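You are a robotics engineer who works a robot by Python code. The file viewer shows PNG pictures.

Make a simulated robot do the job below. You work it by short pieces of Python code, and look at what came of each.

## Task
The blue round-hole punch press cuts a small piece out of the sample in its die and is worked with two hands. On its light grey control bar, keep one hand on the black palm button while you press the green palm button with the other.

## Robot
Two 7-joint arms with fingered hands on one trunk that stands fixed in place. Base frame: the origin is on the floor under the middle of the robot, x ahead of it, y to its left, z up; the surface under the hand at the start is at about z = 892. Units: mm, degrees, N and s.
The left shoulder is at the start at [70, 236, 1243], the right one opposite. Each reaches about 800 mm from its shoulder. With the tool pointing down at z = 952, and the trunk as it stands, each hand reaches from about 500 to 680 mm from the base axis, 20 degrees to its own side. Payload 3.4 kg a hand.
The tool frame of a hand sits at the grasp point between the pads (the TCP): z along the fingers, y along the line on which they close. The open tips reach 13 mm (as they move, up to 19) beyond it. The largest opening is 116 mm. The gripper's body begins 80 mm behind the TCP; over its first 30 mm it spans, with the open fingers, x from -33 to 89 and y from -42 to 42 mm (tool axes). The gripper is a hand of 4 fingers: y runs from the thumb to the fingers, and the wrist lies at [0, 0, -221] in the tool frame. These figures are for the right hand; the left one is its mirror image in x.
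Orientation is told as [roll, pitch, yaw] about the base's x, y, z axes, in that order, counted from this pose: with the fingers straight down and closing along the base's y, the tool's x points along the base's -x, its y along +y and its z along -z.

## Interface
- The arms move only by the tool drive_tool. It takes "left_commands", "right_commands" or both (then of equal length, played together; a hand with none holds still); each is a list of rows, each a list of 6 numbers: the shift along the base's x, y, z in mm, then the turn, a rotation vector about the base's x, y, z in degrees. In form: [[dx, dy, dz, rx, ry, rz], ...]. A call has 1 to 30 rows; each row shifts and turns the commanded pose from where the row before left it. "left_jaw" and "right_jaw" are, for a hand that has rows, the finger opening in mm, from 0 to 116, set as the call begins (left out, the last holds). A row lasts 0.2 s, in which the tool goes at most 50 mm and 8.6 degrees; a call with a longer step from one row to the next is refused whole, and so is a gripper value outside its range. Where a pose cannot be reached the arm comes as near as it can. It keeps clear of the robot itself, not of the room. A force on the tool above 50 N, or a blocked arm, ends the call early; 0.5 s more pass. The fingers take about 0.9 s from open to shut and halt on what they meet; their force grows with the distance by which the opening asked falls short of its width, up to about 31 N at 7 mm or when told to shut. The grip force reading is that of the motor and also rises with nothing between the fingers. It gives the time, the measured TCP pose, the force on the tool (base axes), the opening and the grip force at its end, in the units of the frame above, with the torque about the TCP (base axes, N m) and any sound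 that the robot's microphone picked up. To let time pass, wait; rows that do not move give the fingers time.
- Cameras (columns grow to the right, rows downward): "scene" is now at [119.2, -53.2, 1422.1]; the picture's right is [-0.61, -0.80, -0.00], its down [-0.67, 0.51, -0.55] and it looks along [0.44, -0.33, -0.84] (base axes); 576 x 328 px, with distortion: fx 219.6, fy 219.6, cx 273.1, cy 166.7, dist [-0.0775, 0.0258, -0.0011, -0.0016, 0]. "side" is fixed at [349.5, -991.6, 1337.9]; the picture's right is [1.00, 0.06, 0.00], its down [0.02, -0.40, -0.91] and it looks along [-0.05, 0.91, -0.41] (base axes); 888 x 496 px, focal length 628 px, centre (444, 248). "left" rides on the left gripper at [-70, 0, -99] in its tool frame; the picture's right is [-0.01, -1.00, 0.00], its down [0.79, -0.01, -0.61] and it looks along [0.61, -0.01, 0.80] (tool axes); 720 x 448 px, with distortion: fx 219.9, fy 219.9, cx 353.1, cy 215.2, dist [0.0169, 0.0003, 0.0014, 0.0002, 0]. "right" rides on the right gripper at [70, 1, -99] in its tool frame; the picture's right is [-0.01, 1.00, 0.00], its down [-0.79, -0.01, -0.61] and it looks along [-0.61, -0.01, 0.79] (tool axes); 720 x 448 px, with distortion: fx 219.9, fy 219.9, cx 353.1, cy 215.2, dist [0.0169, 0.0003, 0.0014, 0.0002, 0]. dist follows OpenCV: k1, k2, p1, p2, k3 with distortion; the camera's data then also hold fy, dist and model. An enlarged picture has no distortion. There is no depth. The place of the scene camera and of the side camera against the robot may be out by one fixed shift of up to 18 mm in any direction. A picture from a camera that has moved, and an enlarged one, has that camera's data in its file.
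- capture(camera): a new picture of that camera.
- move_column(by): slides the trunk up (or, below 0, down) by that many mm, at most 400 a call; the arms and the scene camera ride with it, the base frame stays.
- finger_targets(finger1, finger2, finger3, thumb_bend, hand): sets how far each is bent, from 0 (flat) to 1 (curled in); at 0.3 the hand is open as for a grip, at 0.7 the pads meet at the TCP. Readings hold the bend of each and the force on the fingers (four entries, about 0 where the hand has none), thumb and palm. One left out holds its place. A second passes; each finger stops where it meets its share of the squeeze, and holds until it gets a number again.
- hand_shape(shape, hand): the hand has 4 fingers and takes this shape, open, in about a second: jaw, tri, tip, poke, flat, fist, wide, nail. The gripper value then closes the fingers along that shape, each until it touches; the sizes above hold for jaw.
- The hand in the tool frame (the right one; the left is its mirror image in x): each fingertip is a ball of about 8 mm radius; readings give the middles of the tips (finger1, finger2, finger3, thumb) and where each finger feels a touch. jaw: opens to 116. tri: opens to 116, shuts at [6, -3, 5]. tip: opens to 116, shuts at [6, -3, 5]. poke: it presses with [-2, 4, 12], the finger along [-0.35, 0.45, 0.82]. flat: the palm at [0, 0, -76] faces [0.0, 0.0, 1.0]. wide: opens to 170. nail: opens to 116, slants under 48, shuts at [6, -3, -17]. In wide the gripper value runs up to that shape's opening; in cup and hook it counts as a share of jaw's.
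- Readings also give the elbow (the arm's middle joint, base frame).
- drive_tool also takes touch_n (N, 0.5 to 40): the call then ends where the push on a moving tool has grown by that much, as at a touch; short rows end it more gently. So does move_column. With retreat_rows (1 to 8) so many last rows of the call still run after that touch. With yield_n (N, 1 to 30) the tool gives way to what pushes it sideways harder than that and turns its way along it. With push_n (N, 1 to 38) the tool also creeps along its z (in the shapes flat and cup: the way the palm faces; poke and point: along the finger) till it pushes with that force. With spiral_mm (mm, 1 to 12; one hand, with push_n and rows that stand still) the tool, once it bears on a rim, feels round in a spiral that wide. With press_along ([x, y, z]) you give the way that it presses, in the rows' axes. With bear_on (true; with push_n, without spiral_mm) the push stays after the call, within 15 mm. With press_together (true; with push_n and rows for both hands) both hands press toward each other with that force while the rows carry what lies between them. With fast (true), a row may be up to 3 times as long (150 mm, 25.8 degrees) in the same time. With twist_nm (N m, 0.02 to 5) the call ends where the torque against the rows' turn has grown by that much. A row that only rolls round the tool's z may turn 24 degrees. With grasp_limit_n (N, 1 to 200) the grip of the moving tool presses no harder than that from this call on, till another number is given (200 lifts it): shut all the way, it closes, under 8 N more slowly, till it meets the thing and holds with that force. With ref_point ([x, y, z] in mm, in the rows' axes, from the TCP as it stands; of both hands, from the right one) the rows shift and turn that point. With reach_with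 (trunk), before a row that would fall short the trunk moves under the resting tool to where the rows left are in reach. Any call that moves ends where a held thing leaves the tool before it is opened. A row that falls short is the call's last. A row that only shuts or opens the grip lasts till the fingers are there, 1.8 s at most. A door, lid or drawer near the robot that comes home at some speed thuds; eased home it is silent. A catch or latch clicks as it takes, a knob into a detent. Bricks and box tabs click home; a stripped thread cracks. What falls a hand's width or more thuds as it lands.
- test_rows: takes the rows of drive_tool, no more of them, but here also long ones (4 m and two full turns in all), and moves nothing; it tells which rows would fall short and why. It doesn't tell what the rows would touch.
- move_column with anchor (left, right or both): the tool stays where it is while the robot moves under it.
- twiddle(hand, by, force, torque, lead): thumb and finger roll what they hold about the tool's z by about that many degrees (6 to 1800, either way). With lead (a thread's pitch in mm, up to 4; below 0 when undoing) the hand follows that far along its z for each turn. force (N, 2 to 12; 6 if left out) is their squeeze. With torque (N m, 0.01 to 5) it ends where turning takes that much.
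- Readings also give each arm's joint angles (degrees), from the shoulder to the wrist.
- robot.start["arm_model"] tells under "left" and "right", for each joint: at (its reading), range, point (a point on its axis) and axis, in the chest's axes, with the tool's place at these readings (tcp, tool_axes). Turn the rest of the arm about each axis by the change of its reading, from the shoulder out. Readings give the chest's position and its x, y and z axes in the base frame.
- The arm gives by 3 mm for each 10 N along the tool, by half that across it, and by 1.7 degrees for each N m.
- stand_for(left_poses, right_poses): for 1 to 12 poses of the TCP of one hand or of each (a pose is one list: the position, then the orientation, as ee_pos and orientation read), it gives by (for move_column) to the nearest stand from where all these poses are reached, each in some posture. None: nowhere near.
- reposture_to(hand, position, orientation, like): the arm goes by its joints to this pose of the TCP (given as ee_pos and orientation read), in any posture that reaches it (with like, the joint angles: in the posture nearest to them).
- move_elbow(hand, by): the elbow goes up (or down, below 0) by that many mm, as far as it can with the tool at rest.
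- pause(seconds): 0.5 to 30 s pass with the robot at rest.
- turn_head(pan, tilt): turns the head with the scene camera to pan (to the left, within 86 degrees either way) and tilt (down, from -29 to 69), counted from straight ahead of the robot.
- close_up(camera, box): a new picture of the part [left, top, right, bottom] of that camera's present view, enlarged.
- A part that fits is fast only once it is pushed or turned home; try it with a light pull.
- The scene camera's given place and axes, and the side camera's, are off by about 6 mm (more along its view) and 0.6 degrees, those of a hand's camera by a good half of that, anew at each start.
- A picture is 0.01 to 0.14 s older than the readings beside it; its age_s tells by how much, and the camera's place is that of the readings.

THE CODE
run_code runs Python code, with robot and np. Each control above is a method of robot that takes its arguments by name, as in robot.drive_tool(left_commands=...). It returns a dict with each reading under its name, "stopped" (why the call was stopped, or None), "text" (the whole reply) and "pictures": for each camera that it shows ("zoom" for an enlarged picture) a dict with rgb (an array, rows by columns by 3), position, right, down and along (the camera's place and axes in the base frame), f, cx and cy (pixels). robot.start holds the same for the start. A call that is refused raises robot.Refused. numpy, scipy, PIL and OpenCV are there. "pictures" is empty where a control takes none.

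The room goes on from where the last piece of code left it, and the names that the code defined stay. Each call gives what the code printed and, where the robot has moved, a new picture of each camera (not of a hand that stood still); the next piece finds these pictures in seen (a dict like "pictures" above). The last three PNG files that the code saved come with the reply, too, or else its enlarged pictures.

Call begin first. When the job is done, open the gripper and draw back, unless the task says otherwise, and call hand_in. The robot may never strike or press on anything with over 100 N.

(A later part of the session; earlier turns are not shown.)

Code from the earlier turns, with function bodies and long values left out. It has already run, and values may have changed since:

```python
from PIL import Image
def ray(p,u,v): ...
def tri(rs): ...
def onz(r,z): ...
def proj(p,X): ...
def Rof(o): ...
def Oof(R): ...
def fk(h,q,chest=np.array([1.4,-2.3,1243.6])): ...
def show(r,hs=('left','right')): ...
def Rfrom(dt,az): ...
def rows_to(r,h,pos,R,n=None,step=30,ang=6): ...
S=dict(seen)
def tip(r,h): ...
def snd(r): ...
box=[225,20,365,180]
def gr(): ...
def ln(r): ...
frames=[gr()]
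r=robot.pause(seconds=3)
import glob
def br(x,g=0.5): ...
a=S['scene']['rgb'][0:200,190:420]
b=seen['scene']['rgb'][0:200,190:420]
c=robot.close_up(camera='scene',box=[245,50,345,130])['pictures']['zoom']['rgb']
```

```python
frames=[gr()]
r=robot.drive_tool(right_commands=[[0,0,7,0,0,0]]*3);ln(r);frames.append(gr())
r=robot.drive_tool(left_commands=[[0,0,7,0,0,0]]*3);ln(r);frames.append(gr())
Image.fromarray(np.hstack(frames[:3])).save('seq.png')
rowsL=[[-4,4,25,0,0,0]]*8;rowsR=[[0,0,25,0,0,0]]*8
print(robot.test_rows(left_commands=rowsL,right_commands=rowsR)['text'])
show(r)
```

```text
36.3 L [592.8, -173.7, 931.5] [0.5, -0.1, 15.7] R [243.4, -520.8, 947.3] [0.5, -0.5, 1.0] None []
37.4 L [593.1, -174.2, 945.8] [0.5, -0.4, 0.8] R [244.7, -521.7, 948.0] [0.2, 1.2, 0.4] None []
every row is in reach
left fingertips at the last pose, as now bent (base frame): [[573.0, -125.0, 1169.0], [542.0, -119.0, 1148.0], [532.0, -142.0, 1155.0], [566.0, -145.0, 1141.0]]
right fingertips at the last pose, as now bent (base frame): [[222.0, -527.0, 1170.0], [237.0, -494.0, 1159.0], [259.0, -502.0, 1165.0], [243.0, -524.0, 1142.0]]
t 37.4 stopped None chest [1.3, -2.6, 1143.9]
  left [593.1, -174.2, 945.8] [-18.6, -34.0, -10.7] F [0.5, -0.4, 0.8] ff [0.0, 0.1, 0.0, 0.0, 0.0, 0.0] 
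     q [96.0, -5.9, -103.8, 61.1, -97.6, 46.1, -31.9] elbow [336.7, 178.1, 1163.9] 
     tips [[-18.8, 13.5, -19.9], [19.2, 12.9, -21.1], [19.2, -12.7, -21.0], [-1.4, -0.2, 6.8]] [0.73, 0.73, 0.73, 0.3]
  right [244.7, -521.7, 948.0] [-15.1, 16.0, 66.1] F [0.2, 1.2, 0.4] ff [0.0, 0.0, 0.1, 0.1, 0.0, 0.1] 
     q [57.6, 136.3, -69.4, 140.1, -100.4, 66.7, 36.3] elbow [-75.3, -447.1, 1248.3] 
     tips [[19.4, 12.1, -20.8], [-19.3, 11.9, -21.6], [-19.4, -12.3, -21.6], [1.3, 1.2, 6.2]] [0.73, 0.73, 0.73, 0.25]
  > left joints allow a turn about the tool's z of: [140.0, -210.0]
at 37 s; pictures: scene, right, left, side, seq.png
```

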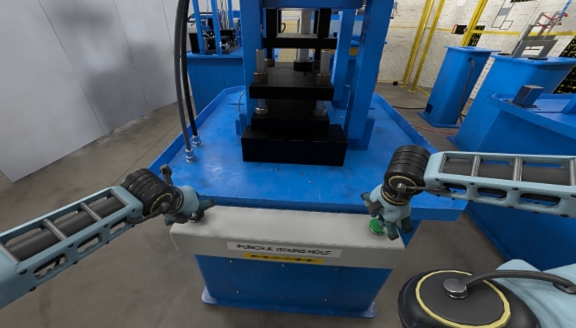

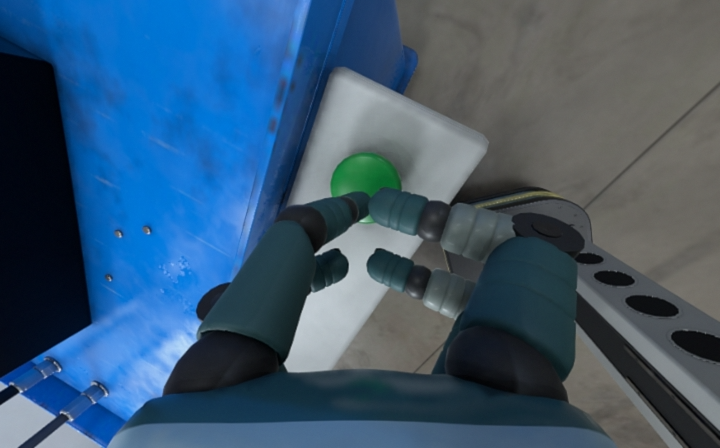

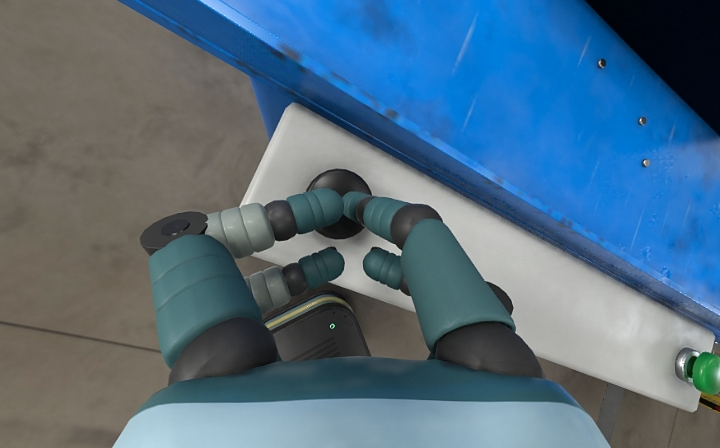

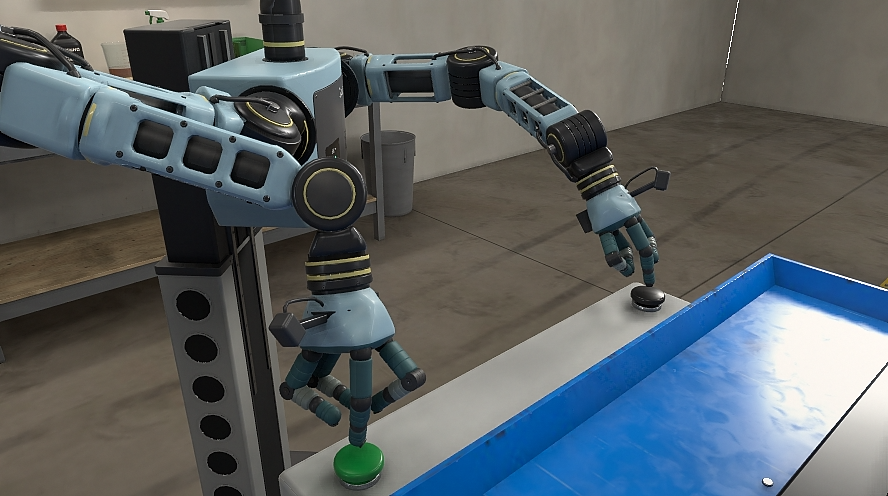

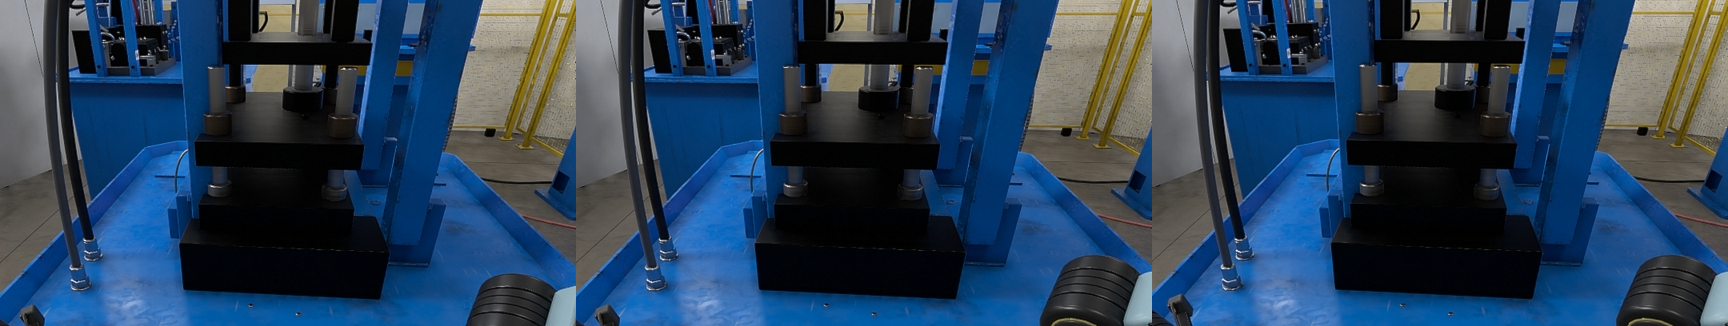

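```python
rowsL=[[-6,4,29,0,0,0]]*10;rowsR=[[0,0,29,0,0,0]]*10
t=robot.test_rows(left_commands=rowsL,right_commands=rowsR)['text'];print(t)
if t.startswith('every'):
    r=robot.drive_tool(left_commands=rowsL,right_commands=rowsR);ln(r)
    r=robot.move_column(by=-220,touch_n=10);ln(r)
    r=robot.turn_head(pan=-45,tilt=8)
    show(r)
    c=robot.close_up(camera='scene',box=[215,120,335,230])['pictures']['zoom']['rgb']
    Image.fromarray(br(c)).resize((1152,652)).save('die.png')
```

```text
every row is in reach
left fingertips at the last pose, as now bent (base frame): [[545.0, -117.0, 1259.0], [514.0, -111.0, 1238.0], [504.0, -134.0, 1245.0], [538.0, -137.0, 1231.0]]
right fingertips at the last pose, as now bent (base frame): [[222.0, -527.0, 1260.0], [237.0, -494.0, 1249.0], [259.0, -502.0, 1255.0], [243.0, -524.0, 1232.0]]
40.0 L [533.7, -134.6, 1235.4] [0.0, -0.9, -0.4] R [245.9, -522.8, 1237.2] [0.3, -0.2, 0.4] None []
54.4 L [533.3, -134.8, 1015.9] [-0.4, -0.1, 0.6] R [245.8, -521.8, 1016.7] [-0.1, 0.2, 0.5] None []
t 55.7 stopped None chest [1.4, -1.5, 923.4]
  left [533.3, -134.8, 1015.9] [-18.5, -34.0, -10.7] F [0.6, 0.2, -0.4] ff [0.0, 0.0, 0.0, 0.0, 0.0, 0.0] 
     q [122.8, 0.2, -84.0, 61.0, -78.8, 75.0, -39.9] elbow [297.7, 207.4, 1073.8] 
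     tips [[-18.8, 13.5, -19.9], [19.2, 12.9, -21.1], [19.2, -12.7, -21.0], [-1.4, -0.2, 6.8]] [0.73, 0.73, 0.73, 0.3]
  right [245.7, -521.8, 1016.6] [-15.2, 16.1, 66.1] F [0.6, -0.3, 1.0] ff [0.0, 0.0, 0.0, 0.1, 0.0, 0.1] 
     q [47.7, 133.7, -13.0, 106.5, -68.2, 108.9, 16.7] elbow [-47.8, -439.1, 1068.9] 
     tips [[19.4, 12.1, -20.8], [-19.3, 11.9, -21.6], [-19.4, -12.3, -21.6], [1.3, 1.2, 6.2]] [0.73, 0.73, 0.73, 0.25]
at 56 s; pictures: scene, right, left, side, die.png
```

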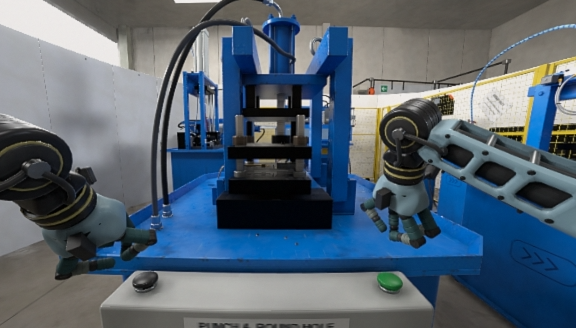

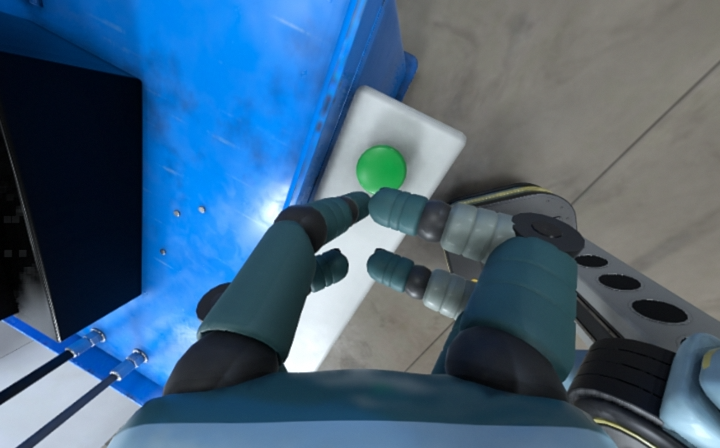

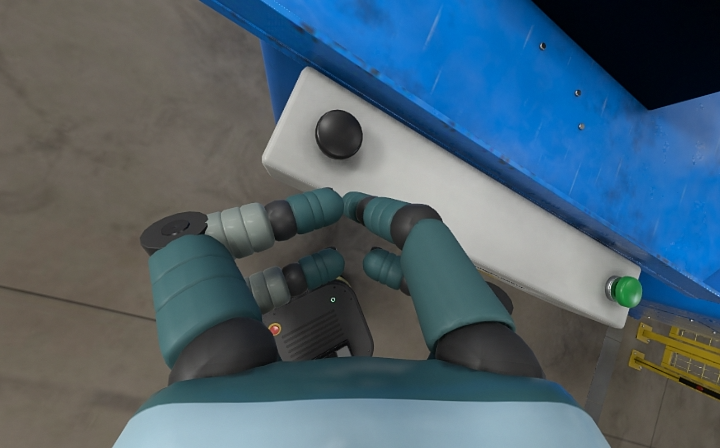

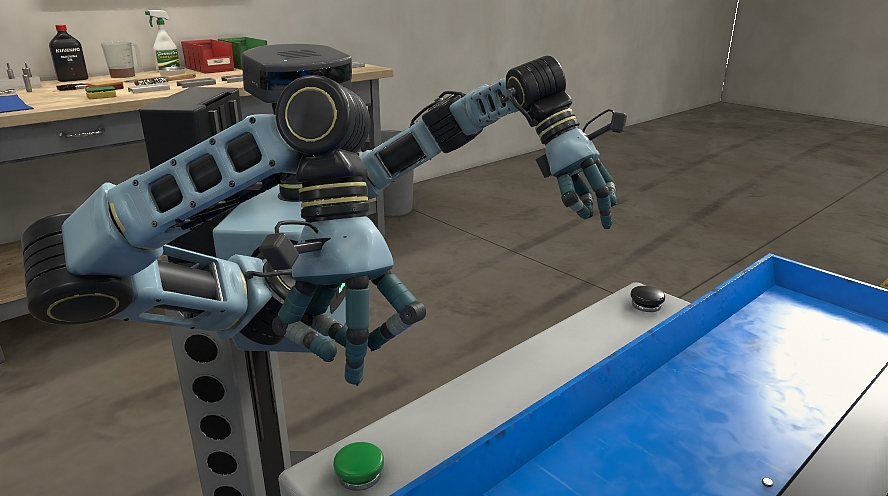

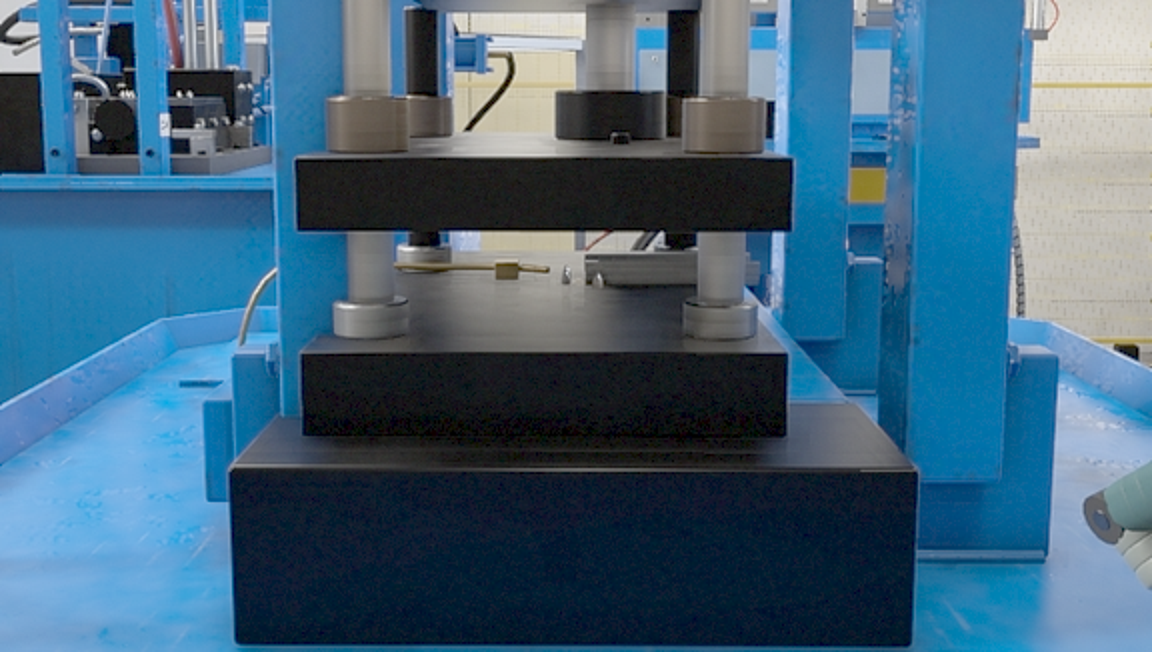

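```python
c=robot.close_up(camera='scene',box=[235,145,320,190])['pictures']['zoom']['rgb']
die0=c
Image.fromarray(br(c,0.6)).resize((1440,815),Image.BICUBIC).save('die.png')
c=robot.close_up(camera='scene',box=[130,0,420,260])['pictures']['zoom']['rgb']
Image.fromarray(br(c,0.8)).resize((1152,652),Image.BICUBIC).save('all.png')
```

```text
at 56 s; pictures: die.png, all.png
```

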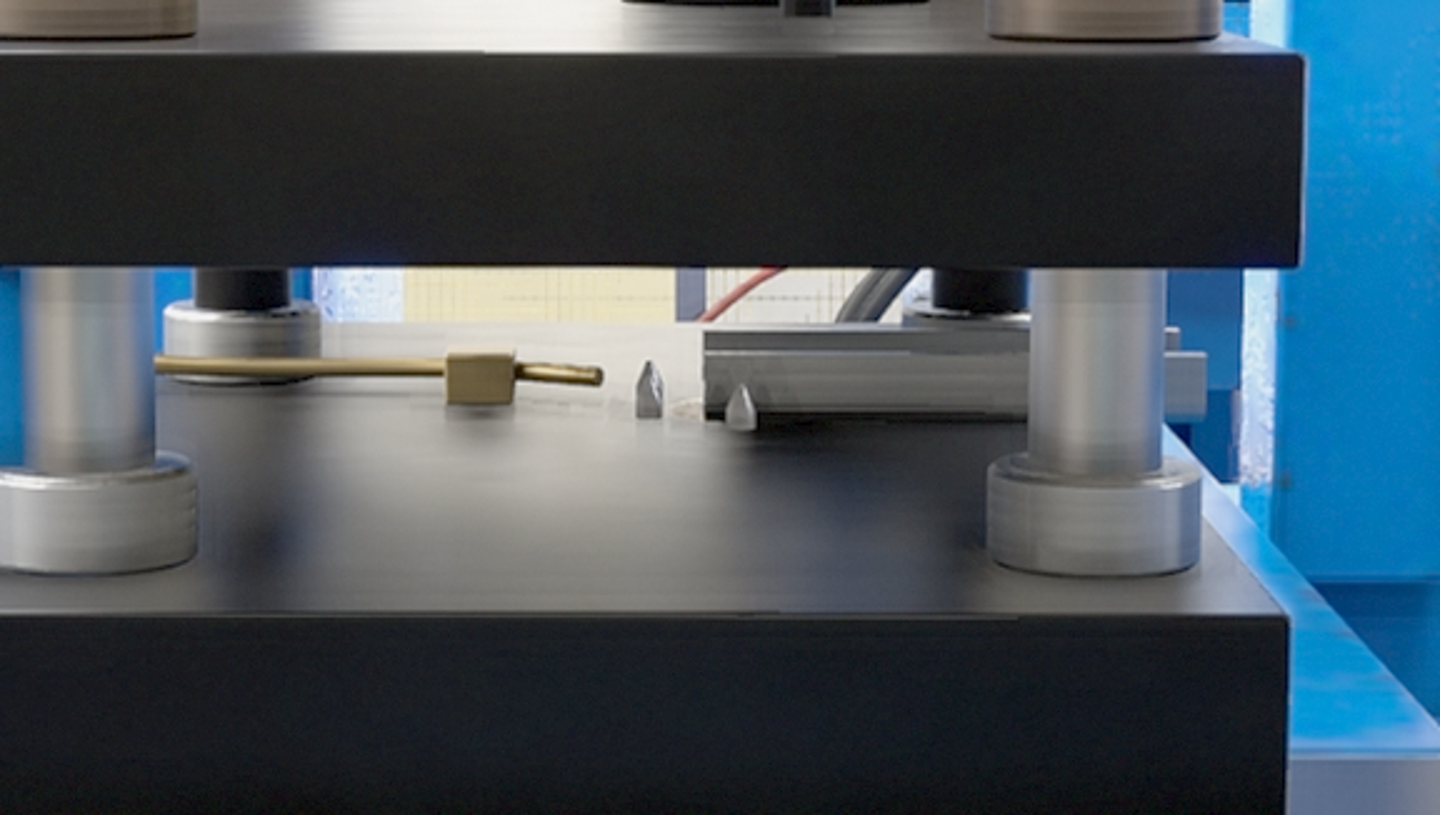

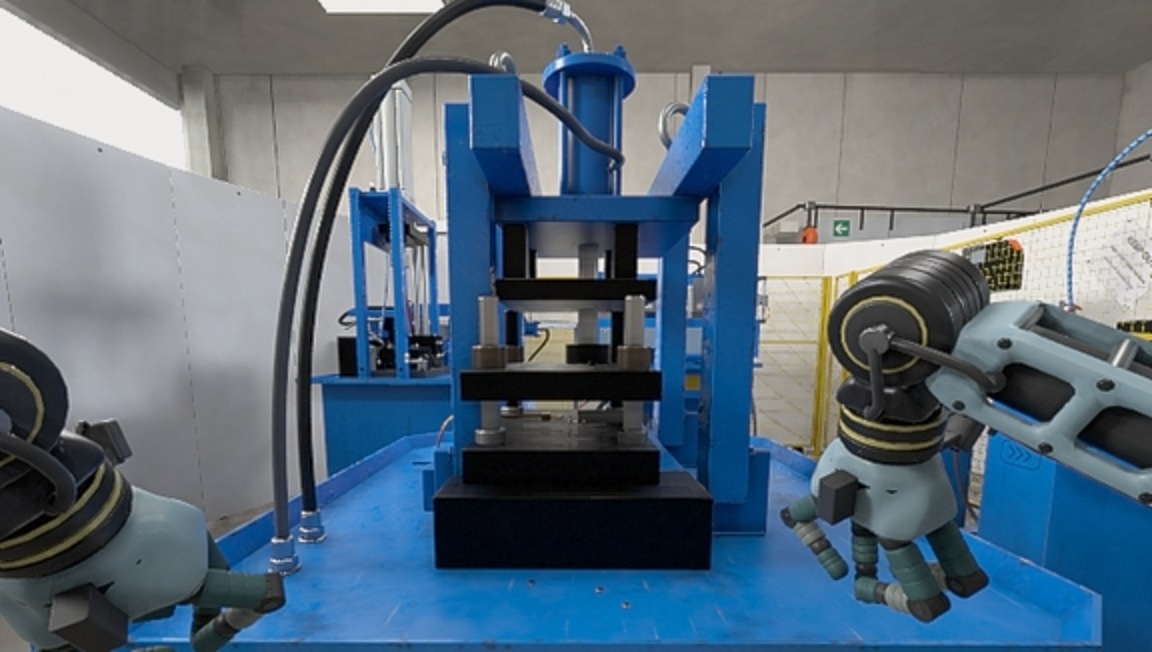

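```python
RLp=Rof([-18.4,-33.7,-11]);RRp=Rof([-15.1,16,66.1])
rl=rows_to(r,'left',[593,-174,965],RLp,n=6);rr=rows_to(r,'right',[243.5,-522,965],RRp,n=6)
t=robot.test_rows(left_commands=rl+[[0,0,-20,0,0,0]]*2,right_commands=rr+[[0,0,-20,0,0,0]]*2)['text'];print(t)
if t.startswith('every'):
    r=robot.drive_tool(left_commands=rl,right_commands=rr);ln(r)
    r=robot.drive_tool(left_commands=rows_to(r,'left',[593,-174,943],RLp,n=5),right_commands=rows_to(r,'right',[243.5,-522,944],RRp,n=5),touch_n=3)
    show(r)
    Image.fromarray(np.hstack([robot.close_up(camera='side',box=b)['pictures']['zoom']['rgb'] for b in ([570,220,730,330],[270,380,450,496])])).save('g.png')
```

```text
every row is in reach
left fingertips at the last pose, as now bent (base frame): [[605.0, -156.0, 948.0], [574.0, -150.0, 927.0], [564.0, -173.0, 934.0], [598.0, -176.0, 920.0]]
right fingertips at the last pose, as now bent (base frame): [[221.0, -527.0, 948.0], [236.0, -494.0, 938.0], [258.0, -501.0, 944.0], [241.0, -524.0, 921.0]]
58.2 L [593.7, -174.1, 964.0] [-1.2, 0.2, -0.2] R [242.2, -520.8, 966.0] [0.2, -0.2, -0.6] None []
t 59.7 stopped None chest [1.5, -1.7, 923.4]
  left [592.8, -174.3, 942.0] [-18.5, -33.8, -10.9] F [-0.6, 0.7, -0.1] ff [0.1, 0.0, 0.0, 0.1, 0.0, 0.0] 
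     q [113.8, -12.7, -87.8, 41.0, -81.5, 68.2, -49.4] elbow [307.1, 148.7, 1030.0] 
     tips [[-18.8, 13.5, -19.9], [19.2, 12.9, -21.1], [19.2, -12.7, -21.0], [-1.4, -0.2, 6.8]] [0.73, 0.73, 0.73, 0.3]
  right [244.3, -523.0, 943.9] [-15.2, 16.1, 66.1] F [-0.1, 0.2, 0.2] ff [0.1, 0.1, 0.0, 0.0, 0.0, 0.0] 
     q [58.9, 133.8, -28.7, 120.1, -72.6, 101.2, 20.7] elbow [-70.3, -444.8, 1036.9] 
     tips [[19.4, 12.1, -20.8], [-19.3, 11.9, -21.6], [-19.4, -12.3, -21.6], [1.3, 1.2, 6.2]] [0.73, 0.73, 0.73, 0.25]
  > left joints allow a turn about the tool's z of: [120.0, -220.0]
  > right joints allow a turn about the tool's z of: [150.0, -190.0]
at 60 s; pictures: scene, right, left, side, g.png
```

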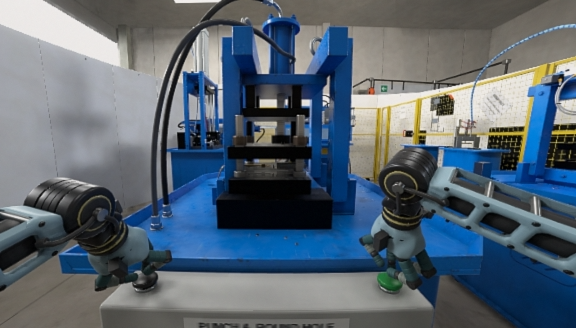

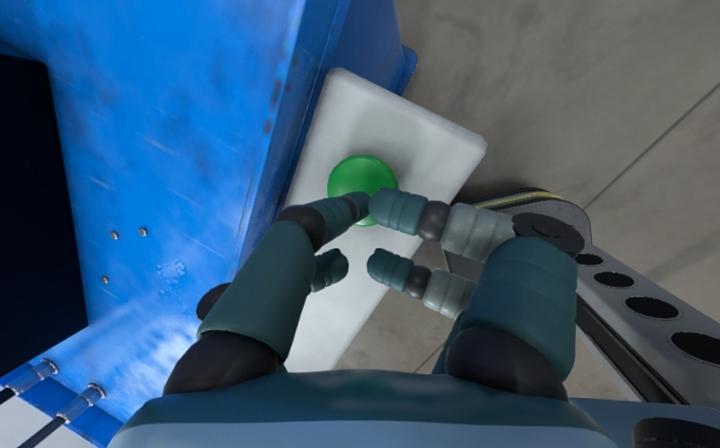

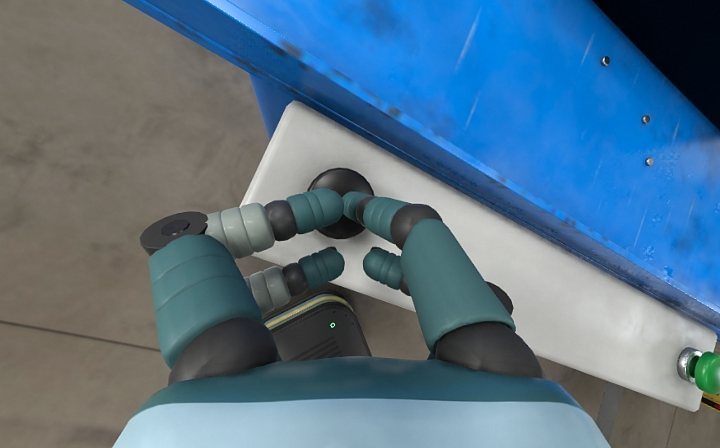

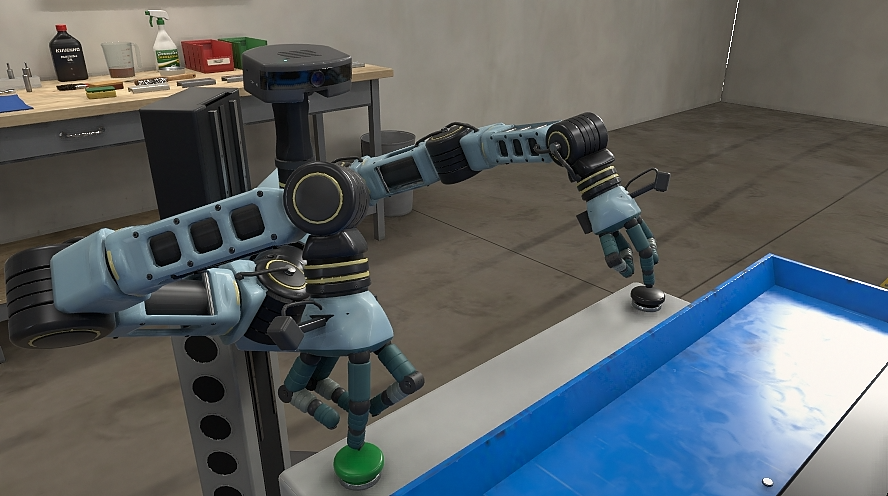

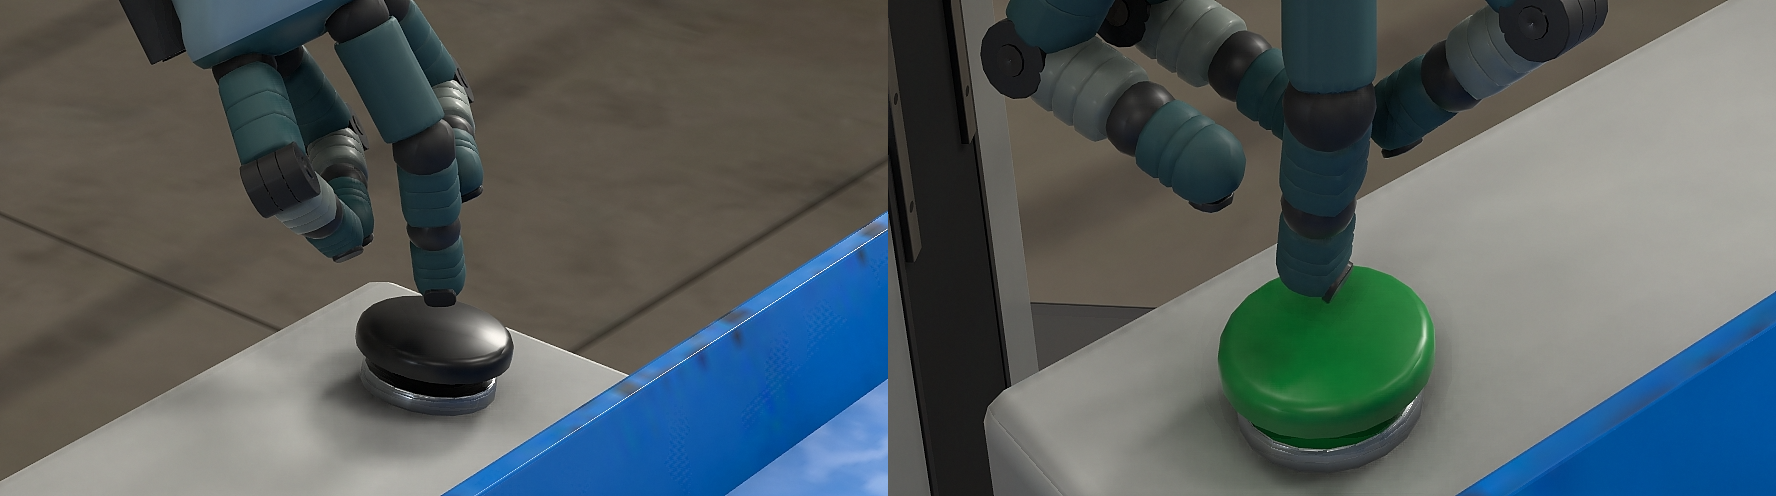

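```python
box=[225,100,325,200]
frames=[gr()]
r=robot.drive_tool(left_commands=[[0,0,-9.5,0,0,0],[0,0,-9,0,0,0],[0]*6],right_commands=[[0]*6,[0,0,-9,0,0,0],[0,0,-9,0,0,0]]);ln(r)
for i in range(8):
    frames.append(gr())
    r=robot.pause(seconds=0.5);ln(r)
Image.fromarray(br(np.vstack([np.hstack(frames[:3]),np.hstack(frames[3:6]),np.hstack(frames[6:9])]),0.7)).save('seq.png')
Image.fromarray(np.hstack([robot.close_up(camera='side',box=b)['pictures']['zoom']['rgb'] for b in ([570,220,730,330],[270,380,450,496])])).save('g.png')
```

```text
60.9 L [592.6, -171.7, 932.5] [0.7, -1.3, 16.2] R [240.8, -522.0, 933.4] [1.1, -0.9, 17.4] None ['heard: click, click']
62.0 L [593.6, -171.4, 932.8] [3.3, -2.4, 16.5] R [241.9, -522.5, 933.0] [2.0, -3.8, 16.3] None []
62.5 L [592.4, -172.5, 932.2] [1.9, -2.7, 17.7] R [241.2, -523.0, 932.1] [0.8, -3.0, 20.8] None []
63.0 L [592.1, -172.6, 932.6] [2.6, -2.3, 17.1] R [241.4, -523.0, 931.8] [1.5, -4.8, 17.5] None []
63.5 L [593.0, -171.4, 932.0] [3.4, -3.1, 16.5] R [241.3, -522.9, 931.6] [2.2, -5.4, 15.5] None []
64.0 L [593.0, -171.3, 931.8] [3.1, -3.2, 15.3] R [241.3, -523.0, 931.8] [0.9, -4.5, 17.4] None []
64.5 L [592.0, -172.3, 930.5] [3.1, -3.5, 15.6] R [241.3, -523.0, 931.8] [1.3, -4.0, 17.3] None []
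65.0 L [592.1, -172.3, 930.9] [2.8, -2.7, 16.8] R [241.4, -523.0, 931.9] [1.3, -5.5, 17.2] None []
65.5 L [593.1, -172.6, 930.6] [3.4, -2.4, 16.6] R [241.7, -523.0, 931.6] [2.3, -4.5, 16.3] None []
at 66 s; pictures: scene, right, left, side, seq.png, g.png
```

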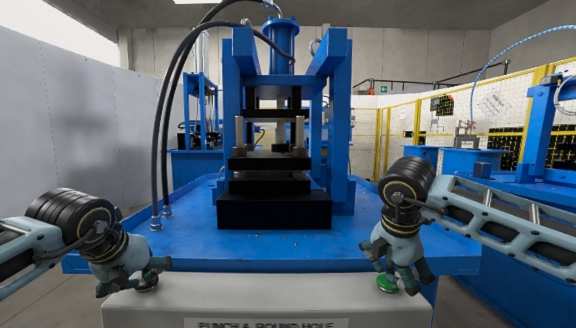

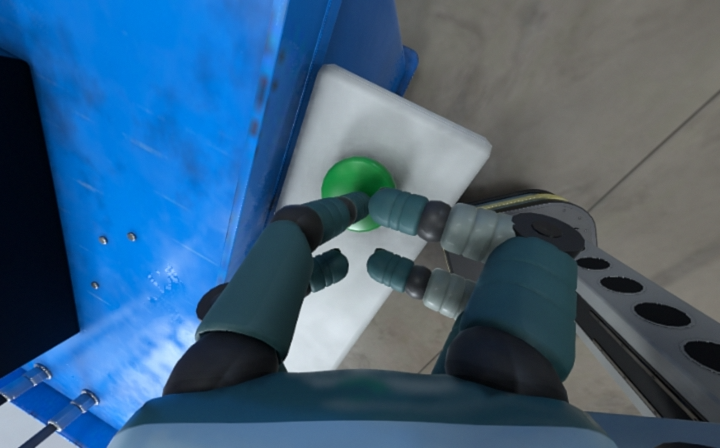

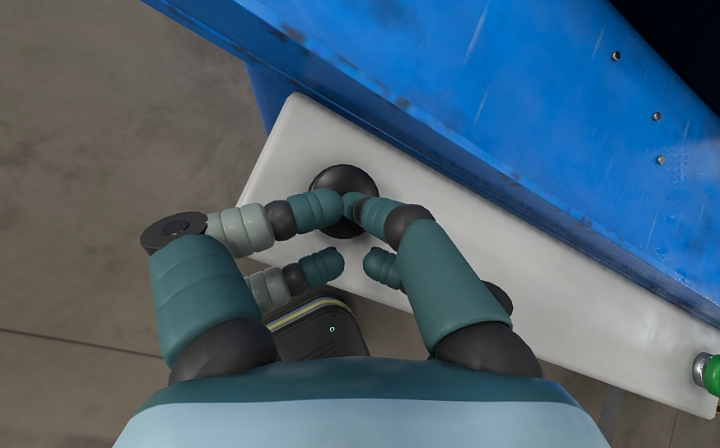

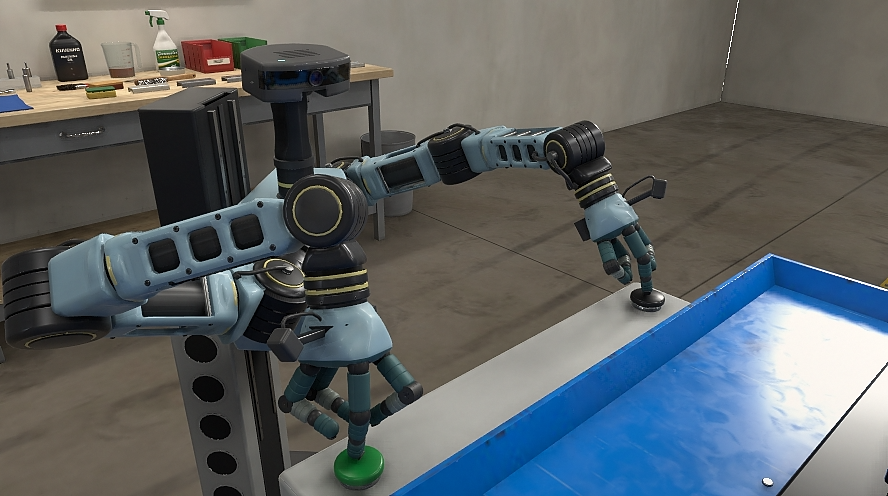

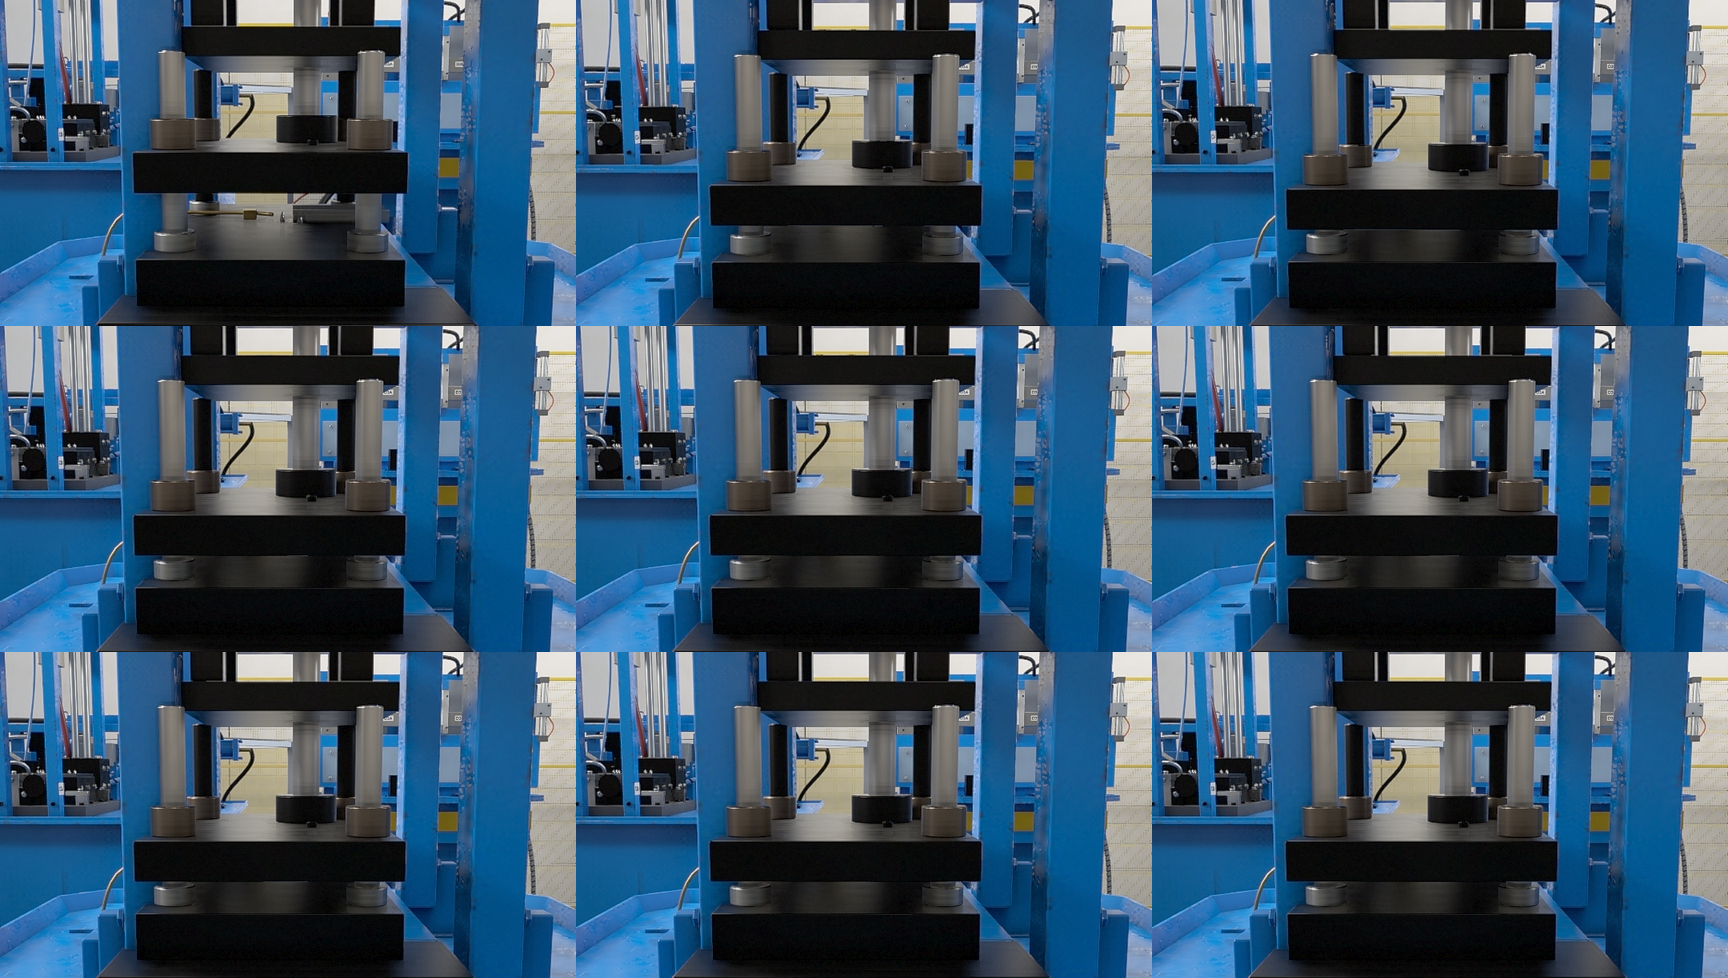

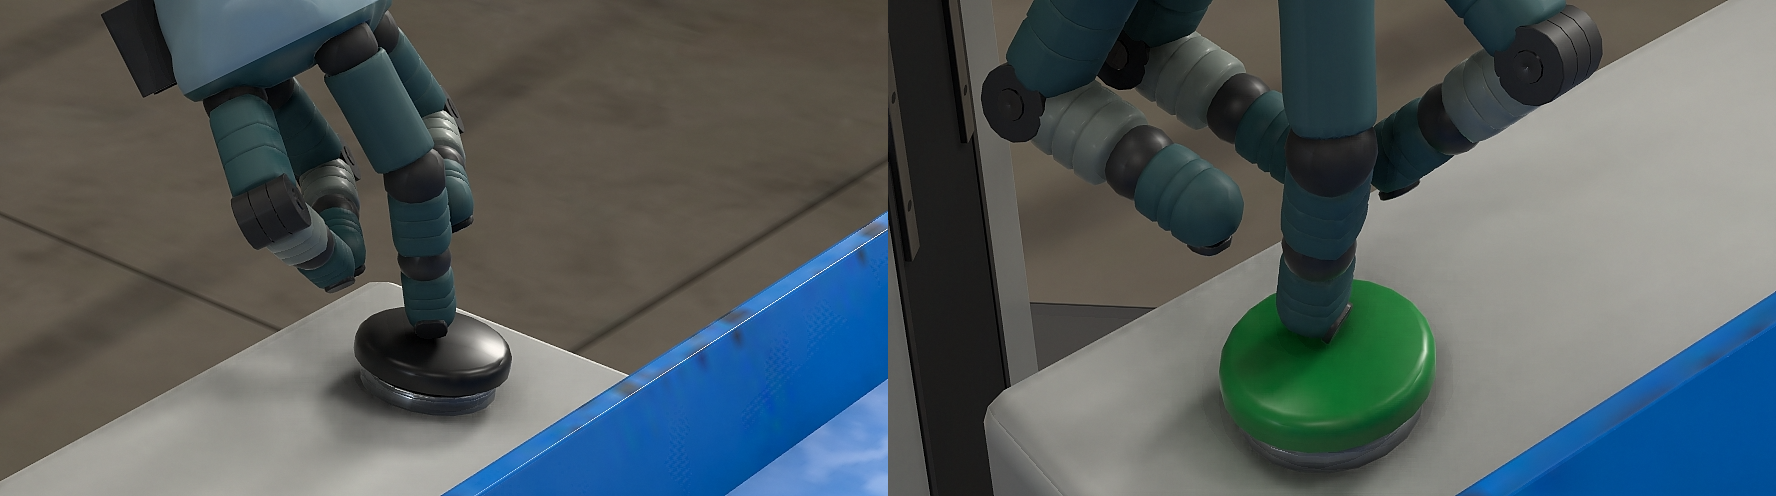

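```python
frames=[gr()]
r=robot.drive_tool(right_commands=[[0,0,8,0,0,0]]*3);ln(r);frames.append(gr())
r=robot.drive_tool(left_commands=[[0,0,8,0,0,0]]*3);ln(r);frames.append(gr())
r=robot.drive_tool(left_commands=[[0,0,20,0,0,0]]*4,right_commands=[[0,0,20,0,0,0]]*4);ln(r)
r=robot.pause(seconds=2);ln(r);frames.append(gr())
Image.fromarray(br(np.vstack([np.hstack(frames[:2]),np.hstack(frames[2:4])]),0.7)).save('seq.png')
c=robot.close_up(camera='scene',box=[235,145,320,190])['pictures']['zoom']['rgb']
Image.fromarray(br(np.vstack([die0,c]),0.6)).resize((1152,1304),Image.BICUBIC).save('die.png')
```

```text
67.5 L [592.9, -172.0, 932.7] [2.7, -2.3, 16.9] R [243.3, -523.1, 950.7] [-1.0, 0.0, 0.1] None []
68.6 L [591.9, -173.7, 948.1] [-0.6, -0.9, -1.2] R [244.5, -522.2, 949.7] [0.7, -0.1, -0.1] None []
69.6 L [594.0, -172.8, 979.1] [-0.7, 0.2, 0.0] R [245.4, -522.1, 988.9] [-0.3, 0.0, 0.0] None []
71.6 L [594.0, -173.0, 978.9] [0.1, -1.1, -0.9] R [245.5, -522.6, 989.3] [-0.8, 0.5, -0.1] None []
at 72 s; pictures: scene, right, left, side, seq.png, die.png
```

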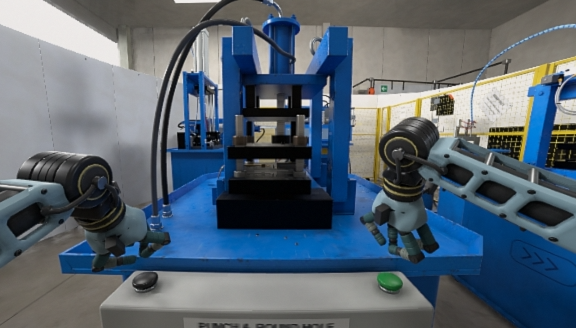

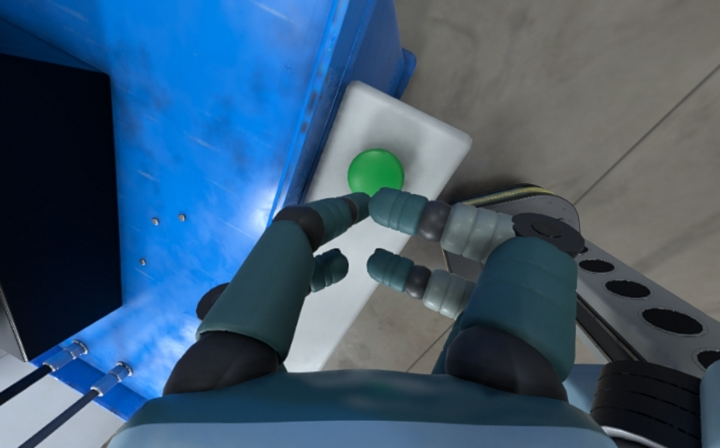

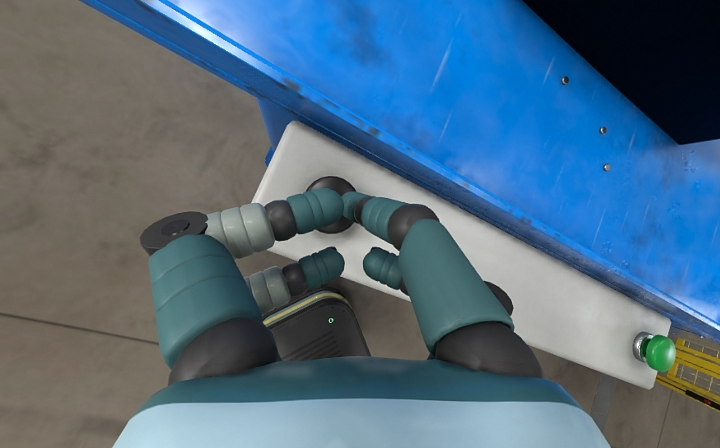

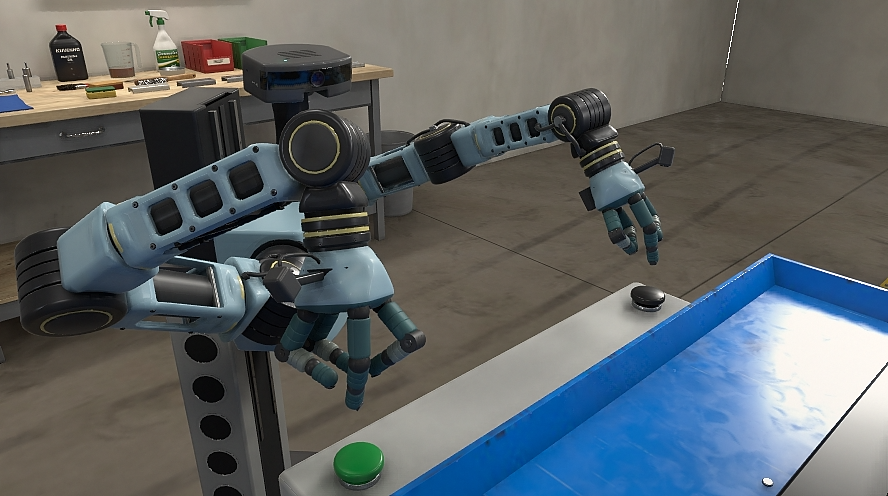

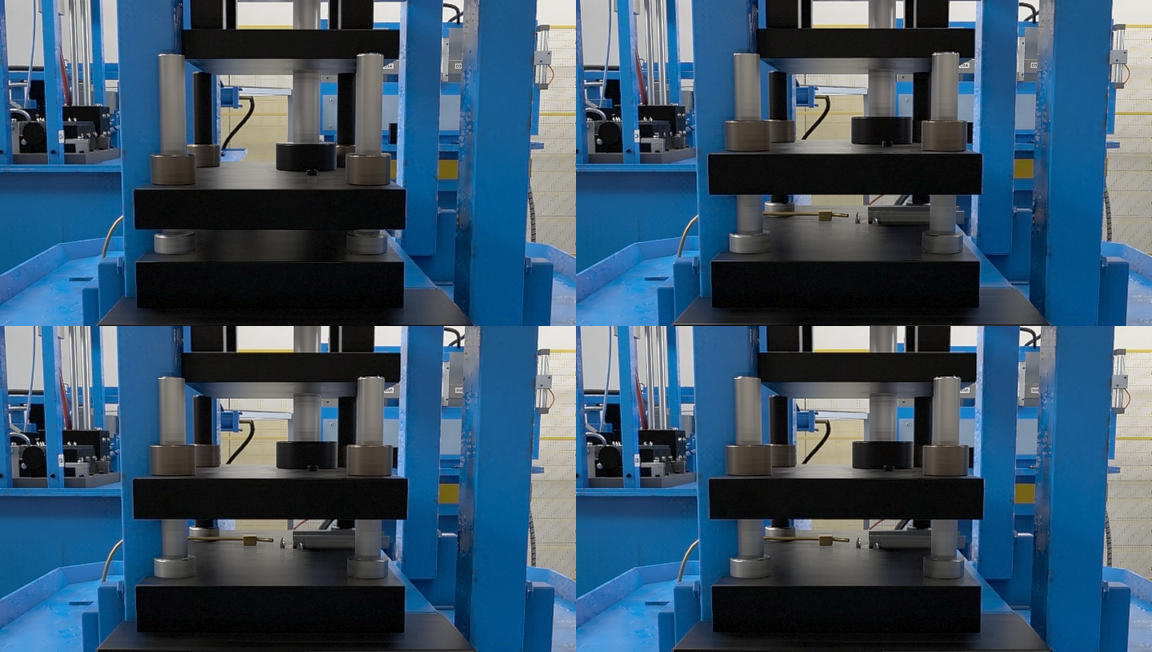

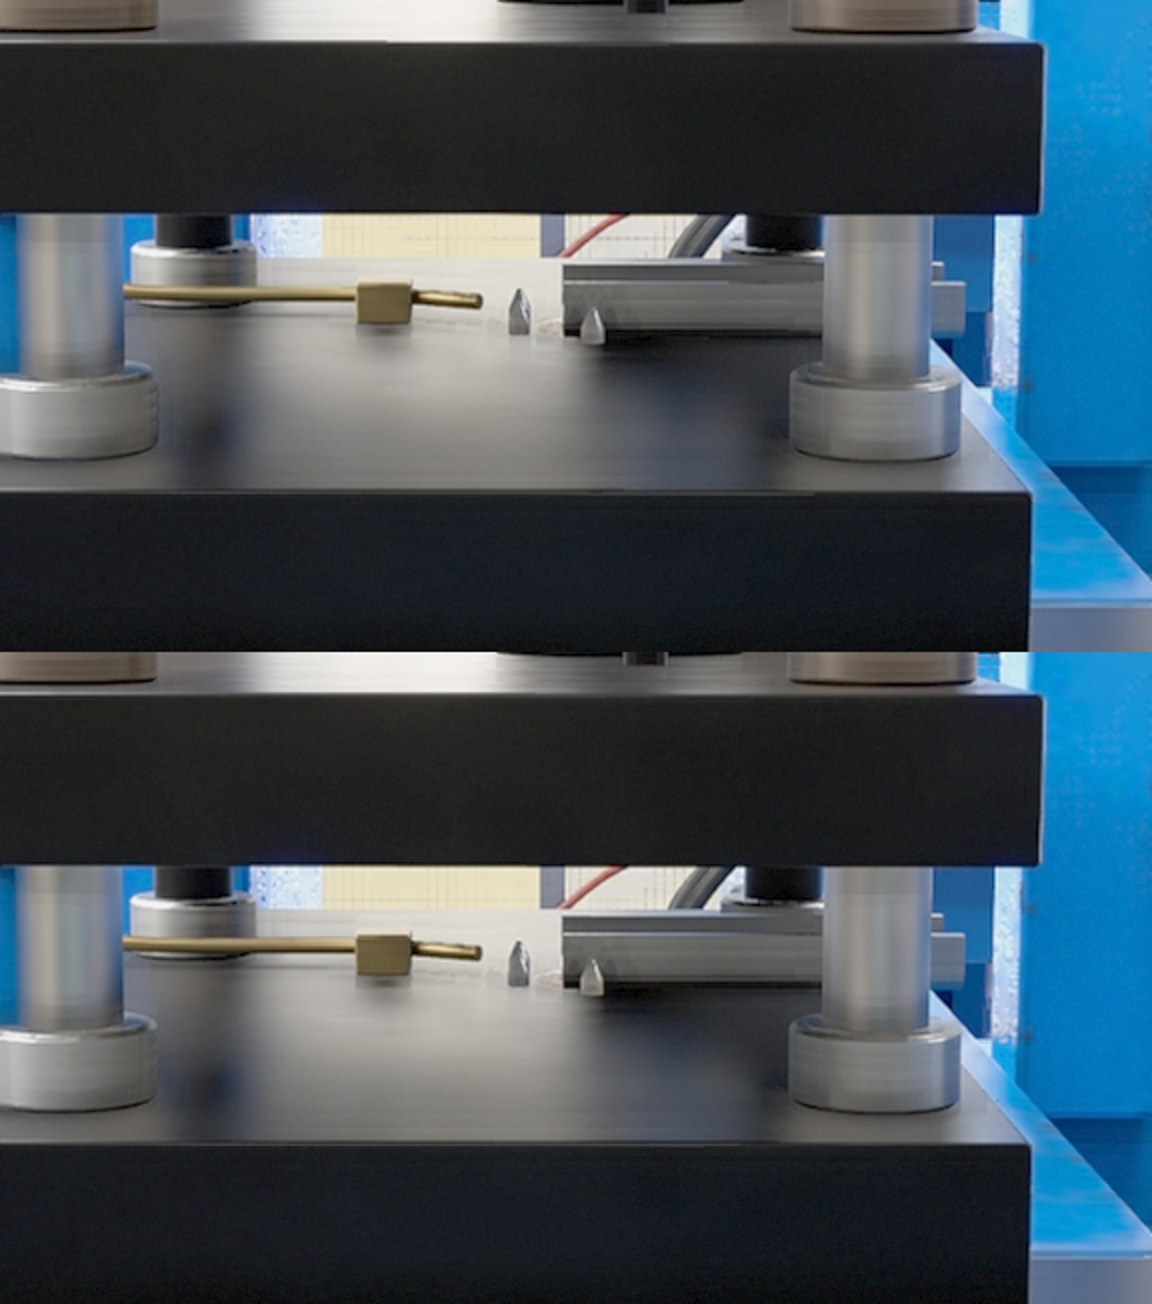

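```python
r=robot.move_column(by=220);ln(r)
rl=[[-18,14,0,0,0,0]]*6;rr=[[-3,7,0,0,0,0]]*6
t=robot.test_rows(left_commands=rl,right_commands=rr)['text'];print(t)
if t.startswith('every'):
    r=robot.drive_tool(left_commands=rl,right_commands=rr);ln(r)
r=robot.hand_shape(shape='jaw',hand='left');r=robot.hand_shape(shape='jaw',hand='right')
r=robot.turn_head(pan=-43,tilt=30)
show(r);print(r['left_opening'],r['right_opening'])
```

```text
73.1 L [595.1, -174.1, 1030.8] [-0.3, -0.5, 0.3] R [245.3, -522.7, 1041.6] [0.0, 0.1, 0.1] the arm was blocked (trunk on the other arm, left, 1.01 m up); the commanded pose is now the measured one []
every row is in reach
left fingertips at the last pose, as now bent (base frame): [[497.0, -71.0, 1055.0], [466.0, -65.0, 1034.0], [456.0, -89.0, 1041.0], [490.0, -90.0, 1027.0]]
right fingertips at the last pose, as now bent (base frame): [[204.0, -486.0, 1065.0], [219.0, -452.0, 1055.0], [241.0, -460.0, 1061.0], [225.0, -482.0, 1039.0]]
75.7 L [486.6, -89.0, 1033.4] [-0.6, -0.4, -0.4] R [224.7, -479.1, 1042.9] [0.4, -0.4, 0.2] None []
t 78.8 stopped None chest [2.0, -2.0, 967.8]
  left [486.7, -89.1, 1033.4] [-18.6, -33.7, -11.0] F [-0.1, 0.5, 0.1] ff [0.1, 0.0, 0.0, 0.0, 0.1, 0.0] 
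     q [123.6, 15.7, -85.5, 87.4, -79.2, 72.3, -28.8] elbow [292.8, 283.1, 1121.2] 
     tips [[-18.9, 65.8, 4.8], [18.6, 65.1, 4.6], [19.4, -66.3, 4.9], [-18.4, -65.5, 4.0]] [0.3, 0.3, 0.3, 0.3]
  right [224.7, -479.2, 1042.9] [-14.8, 15.7, 66.2] F [-0.3, -0.4, 0.1] ff [0.0, 0.0, 0.0, 0.0, 0.0, 0.0] 
     q [54.3, 135.5, -13.8, 117.3, -63.4, 109.9, 23.8] elbow [-66.8, -433.8, 1101.7] 
     tips [[19.3, 65.7, 4.1], [-18.1, 66.6, 5.5], [-19.5, -66.6, 4.6], [17.8, -65.2, 4.8]] [0.3, 0.29, 0.29, 0.29]
  > stops so far: 1
115.4 116.4
at 79 s; pictures: scene, right, left, side
```

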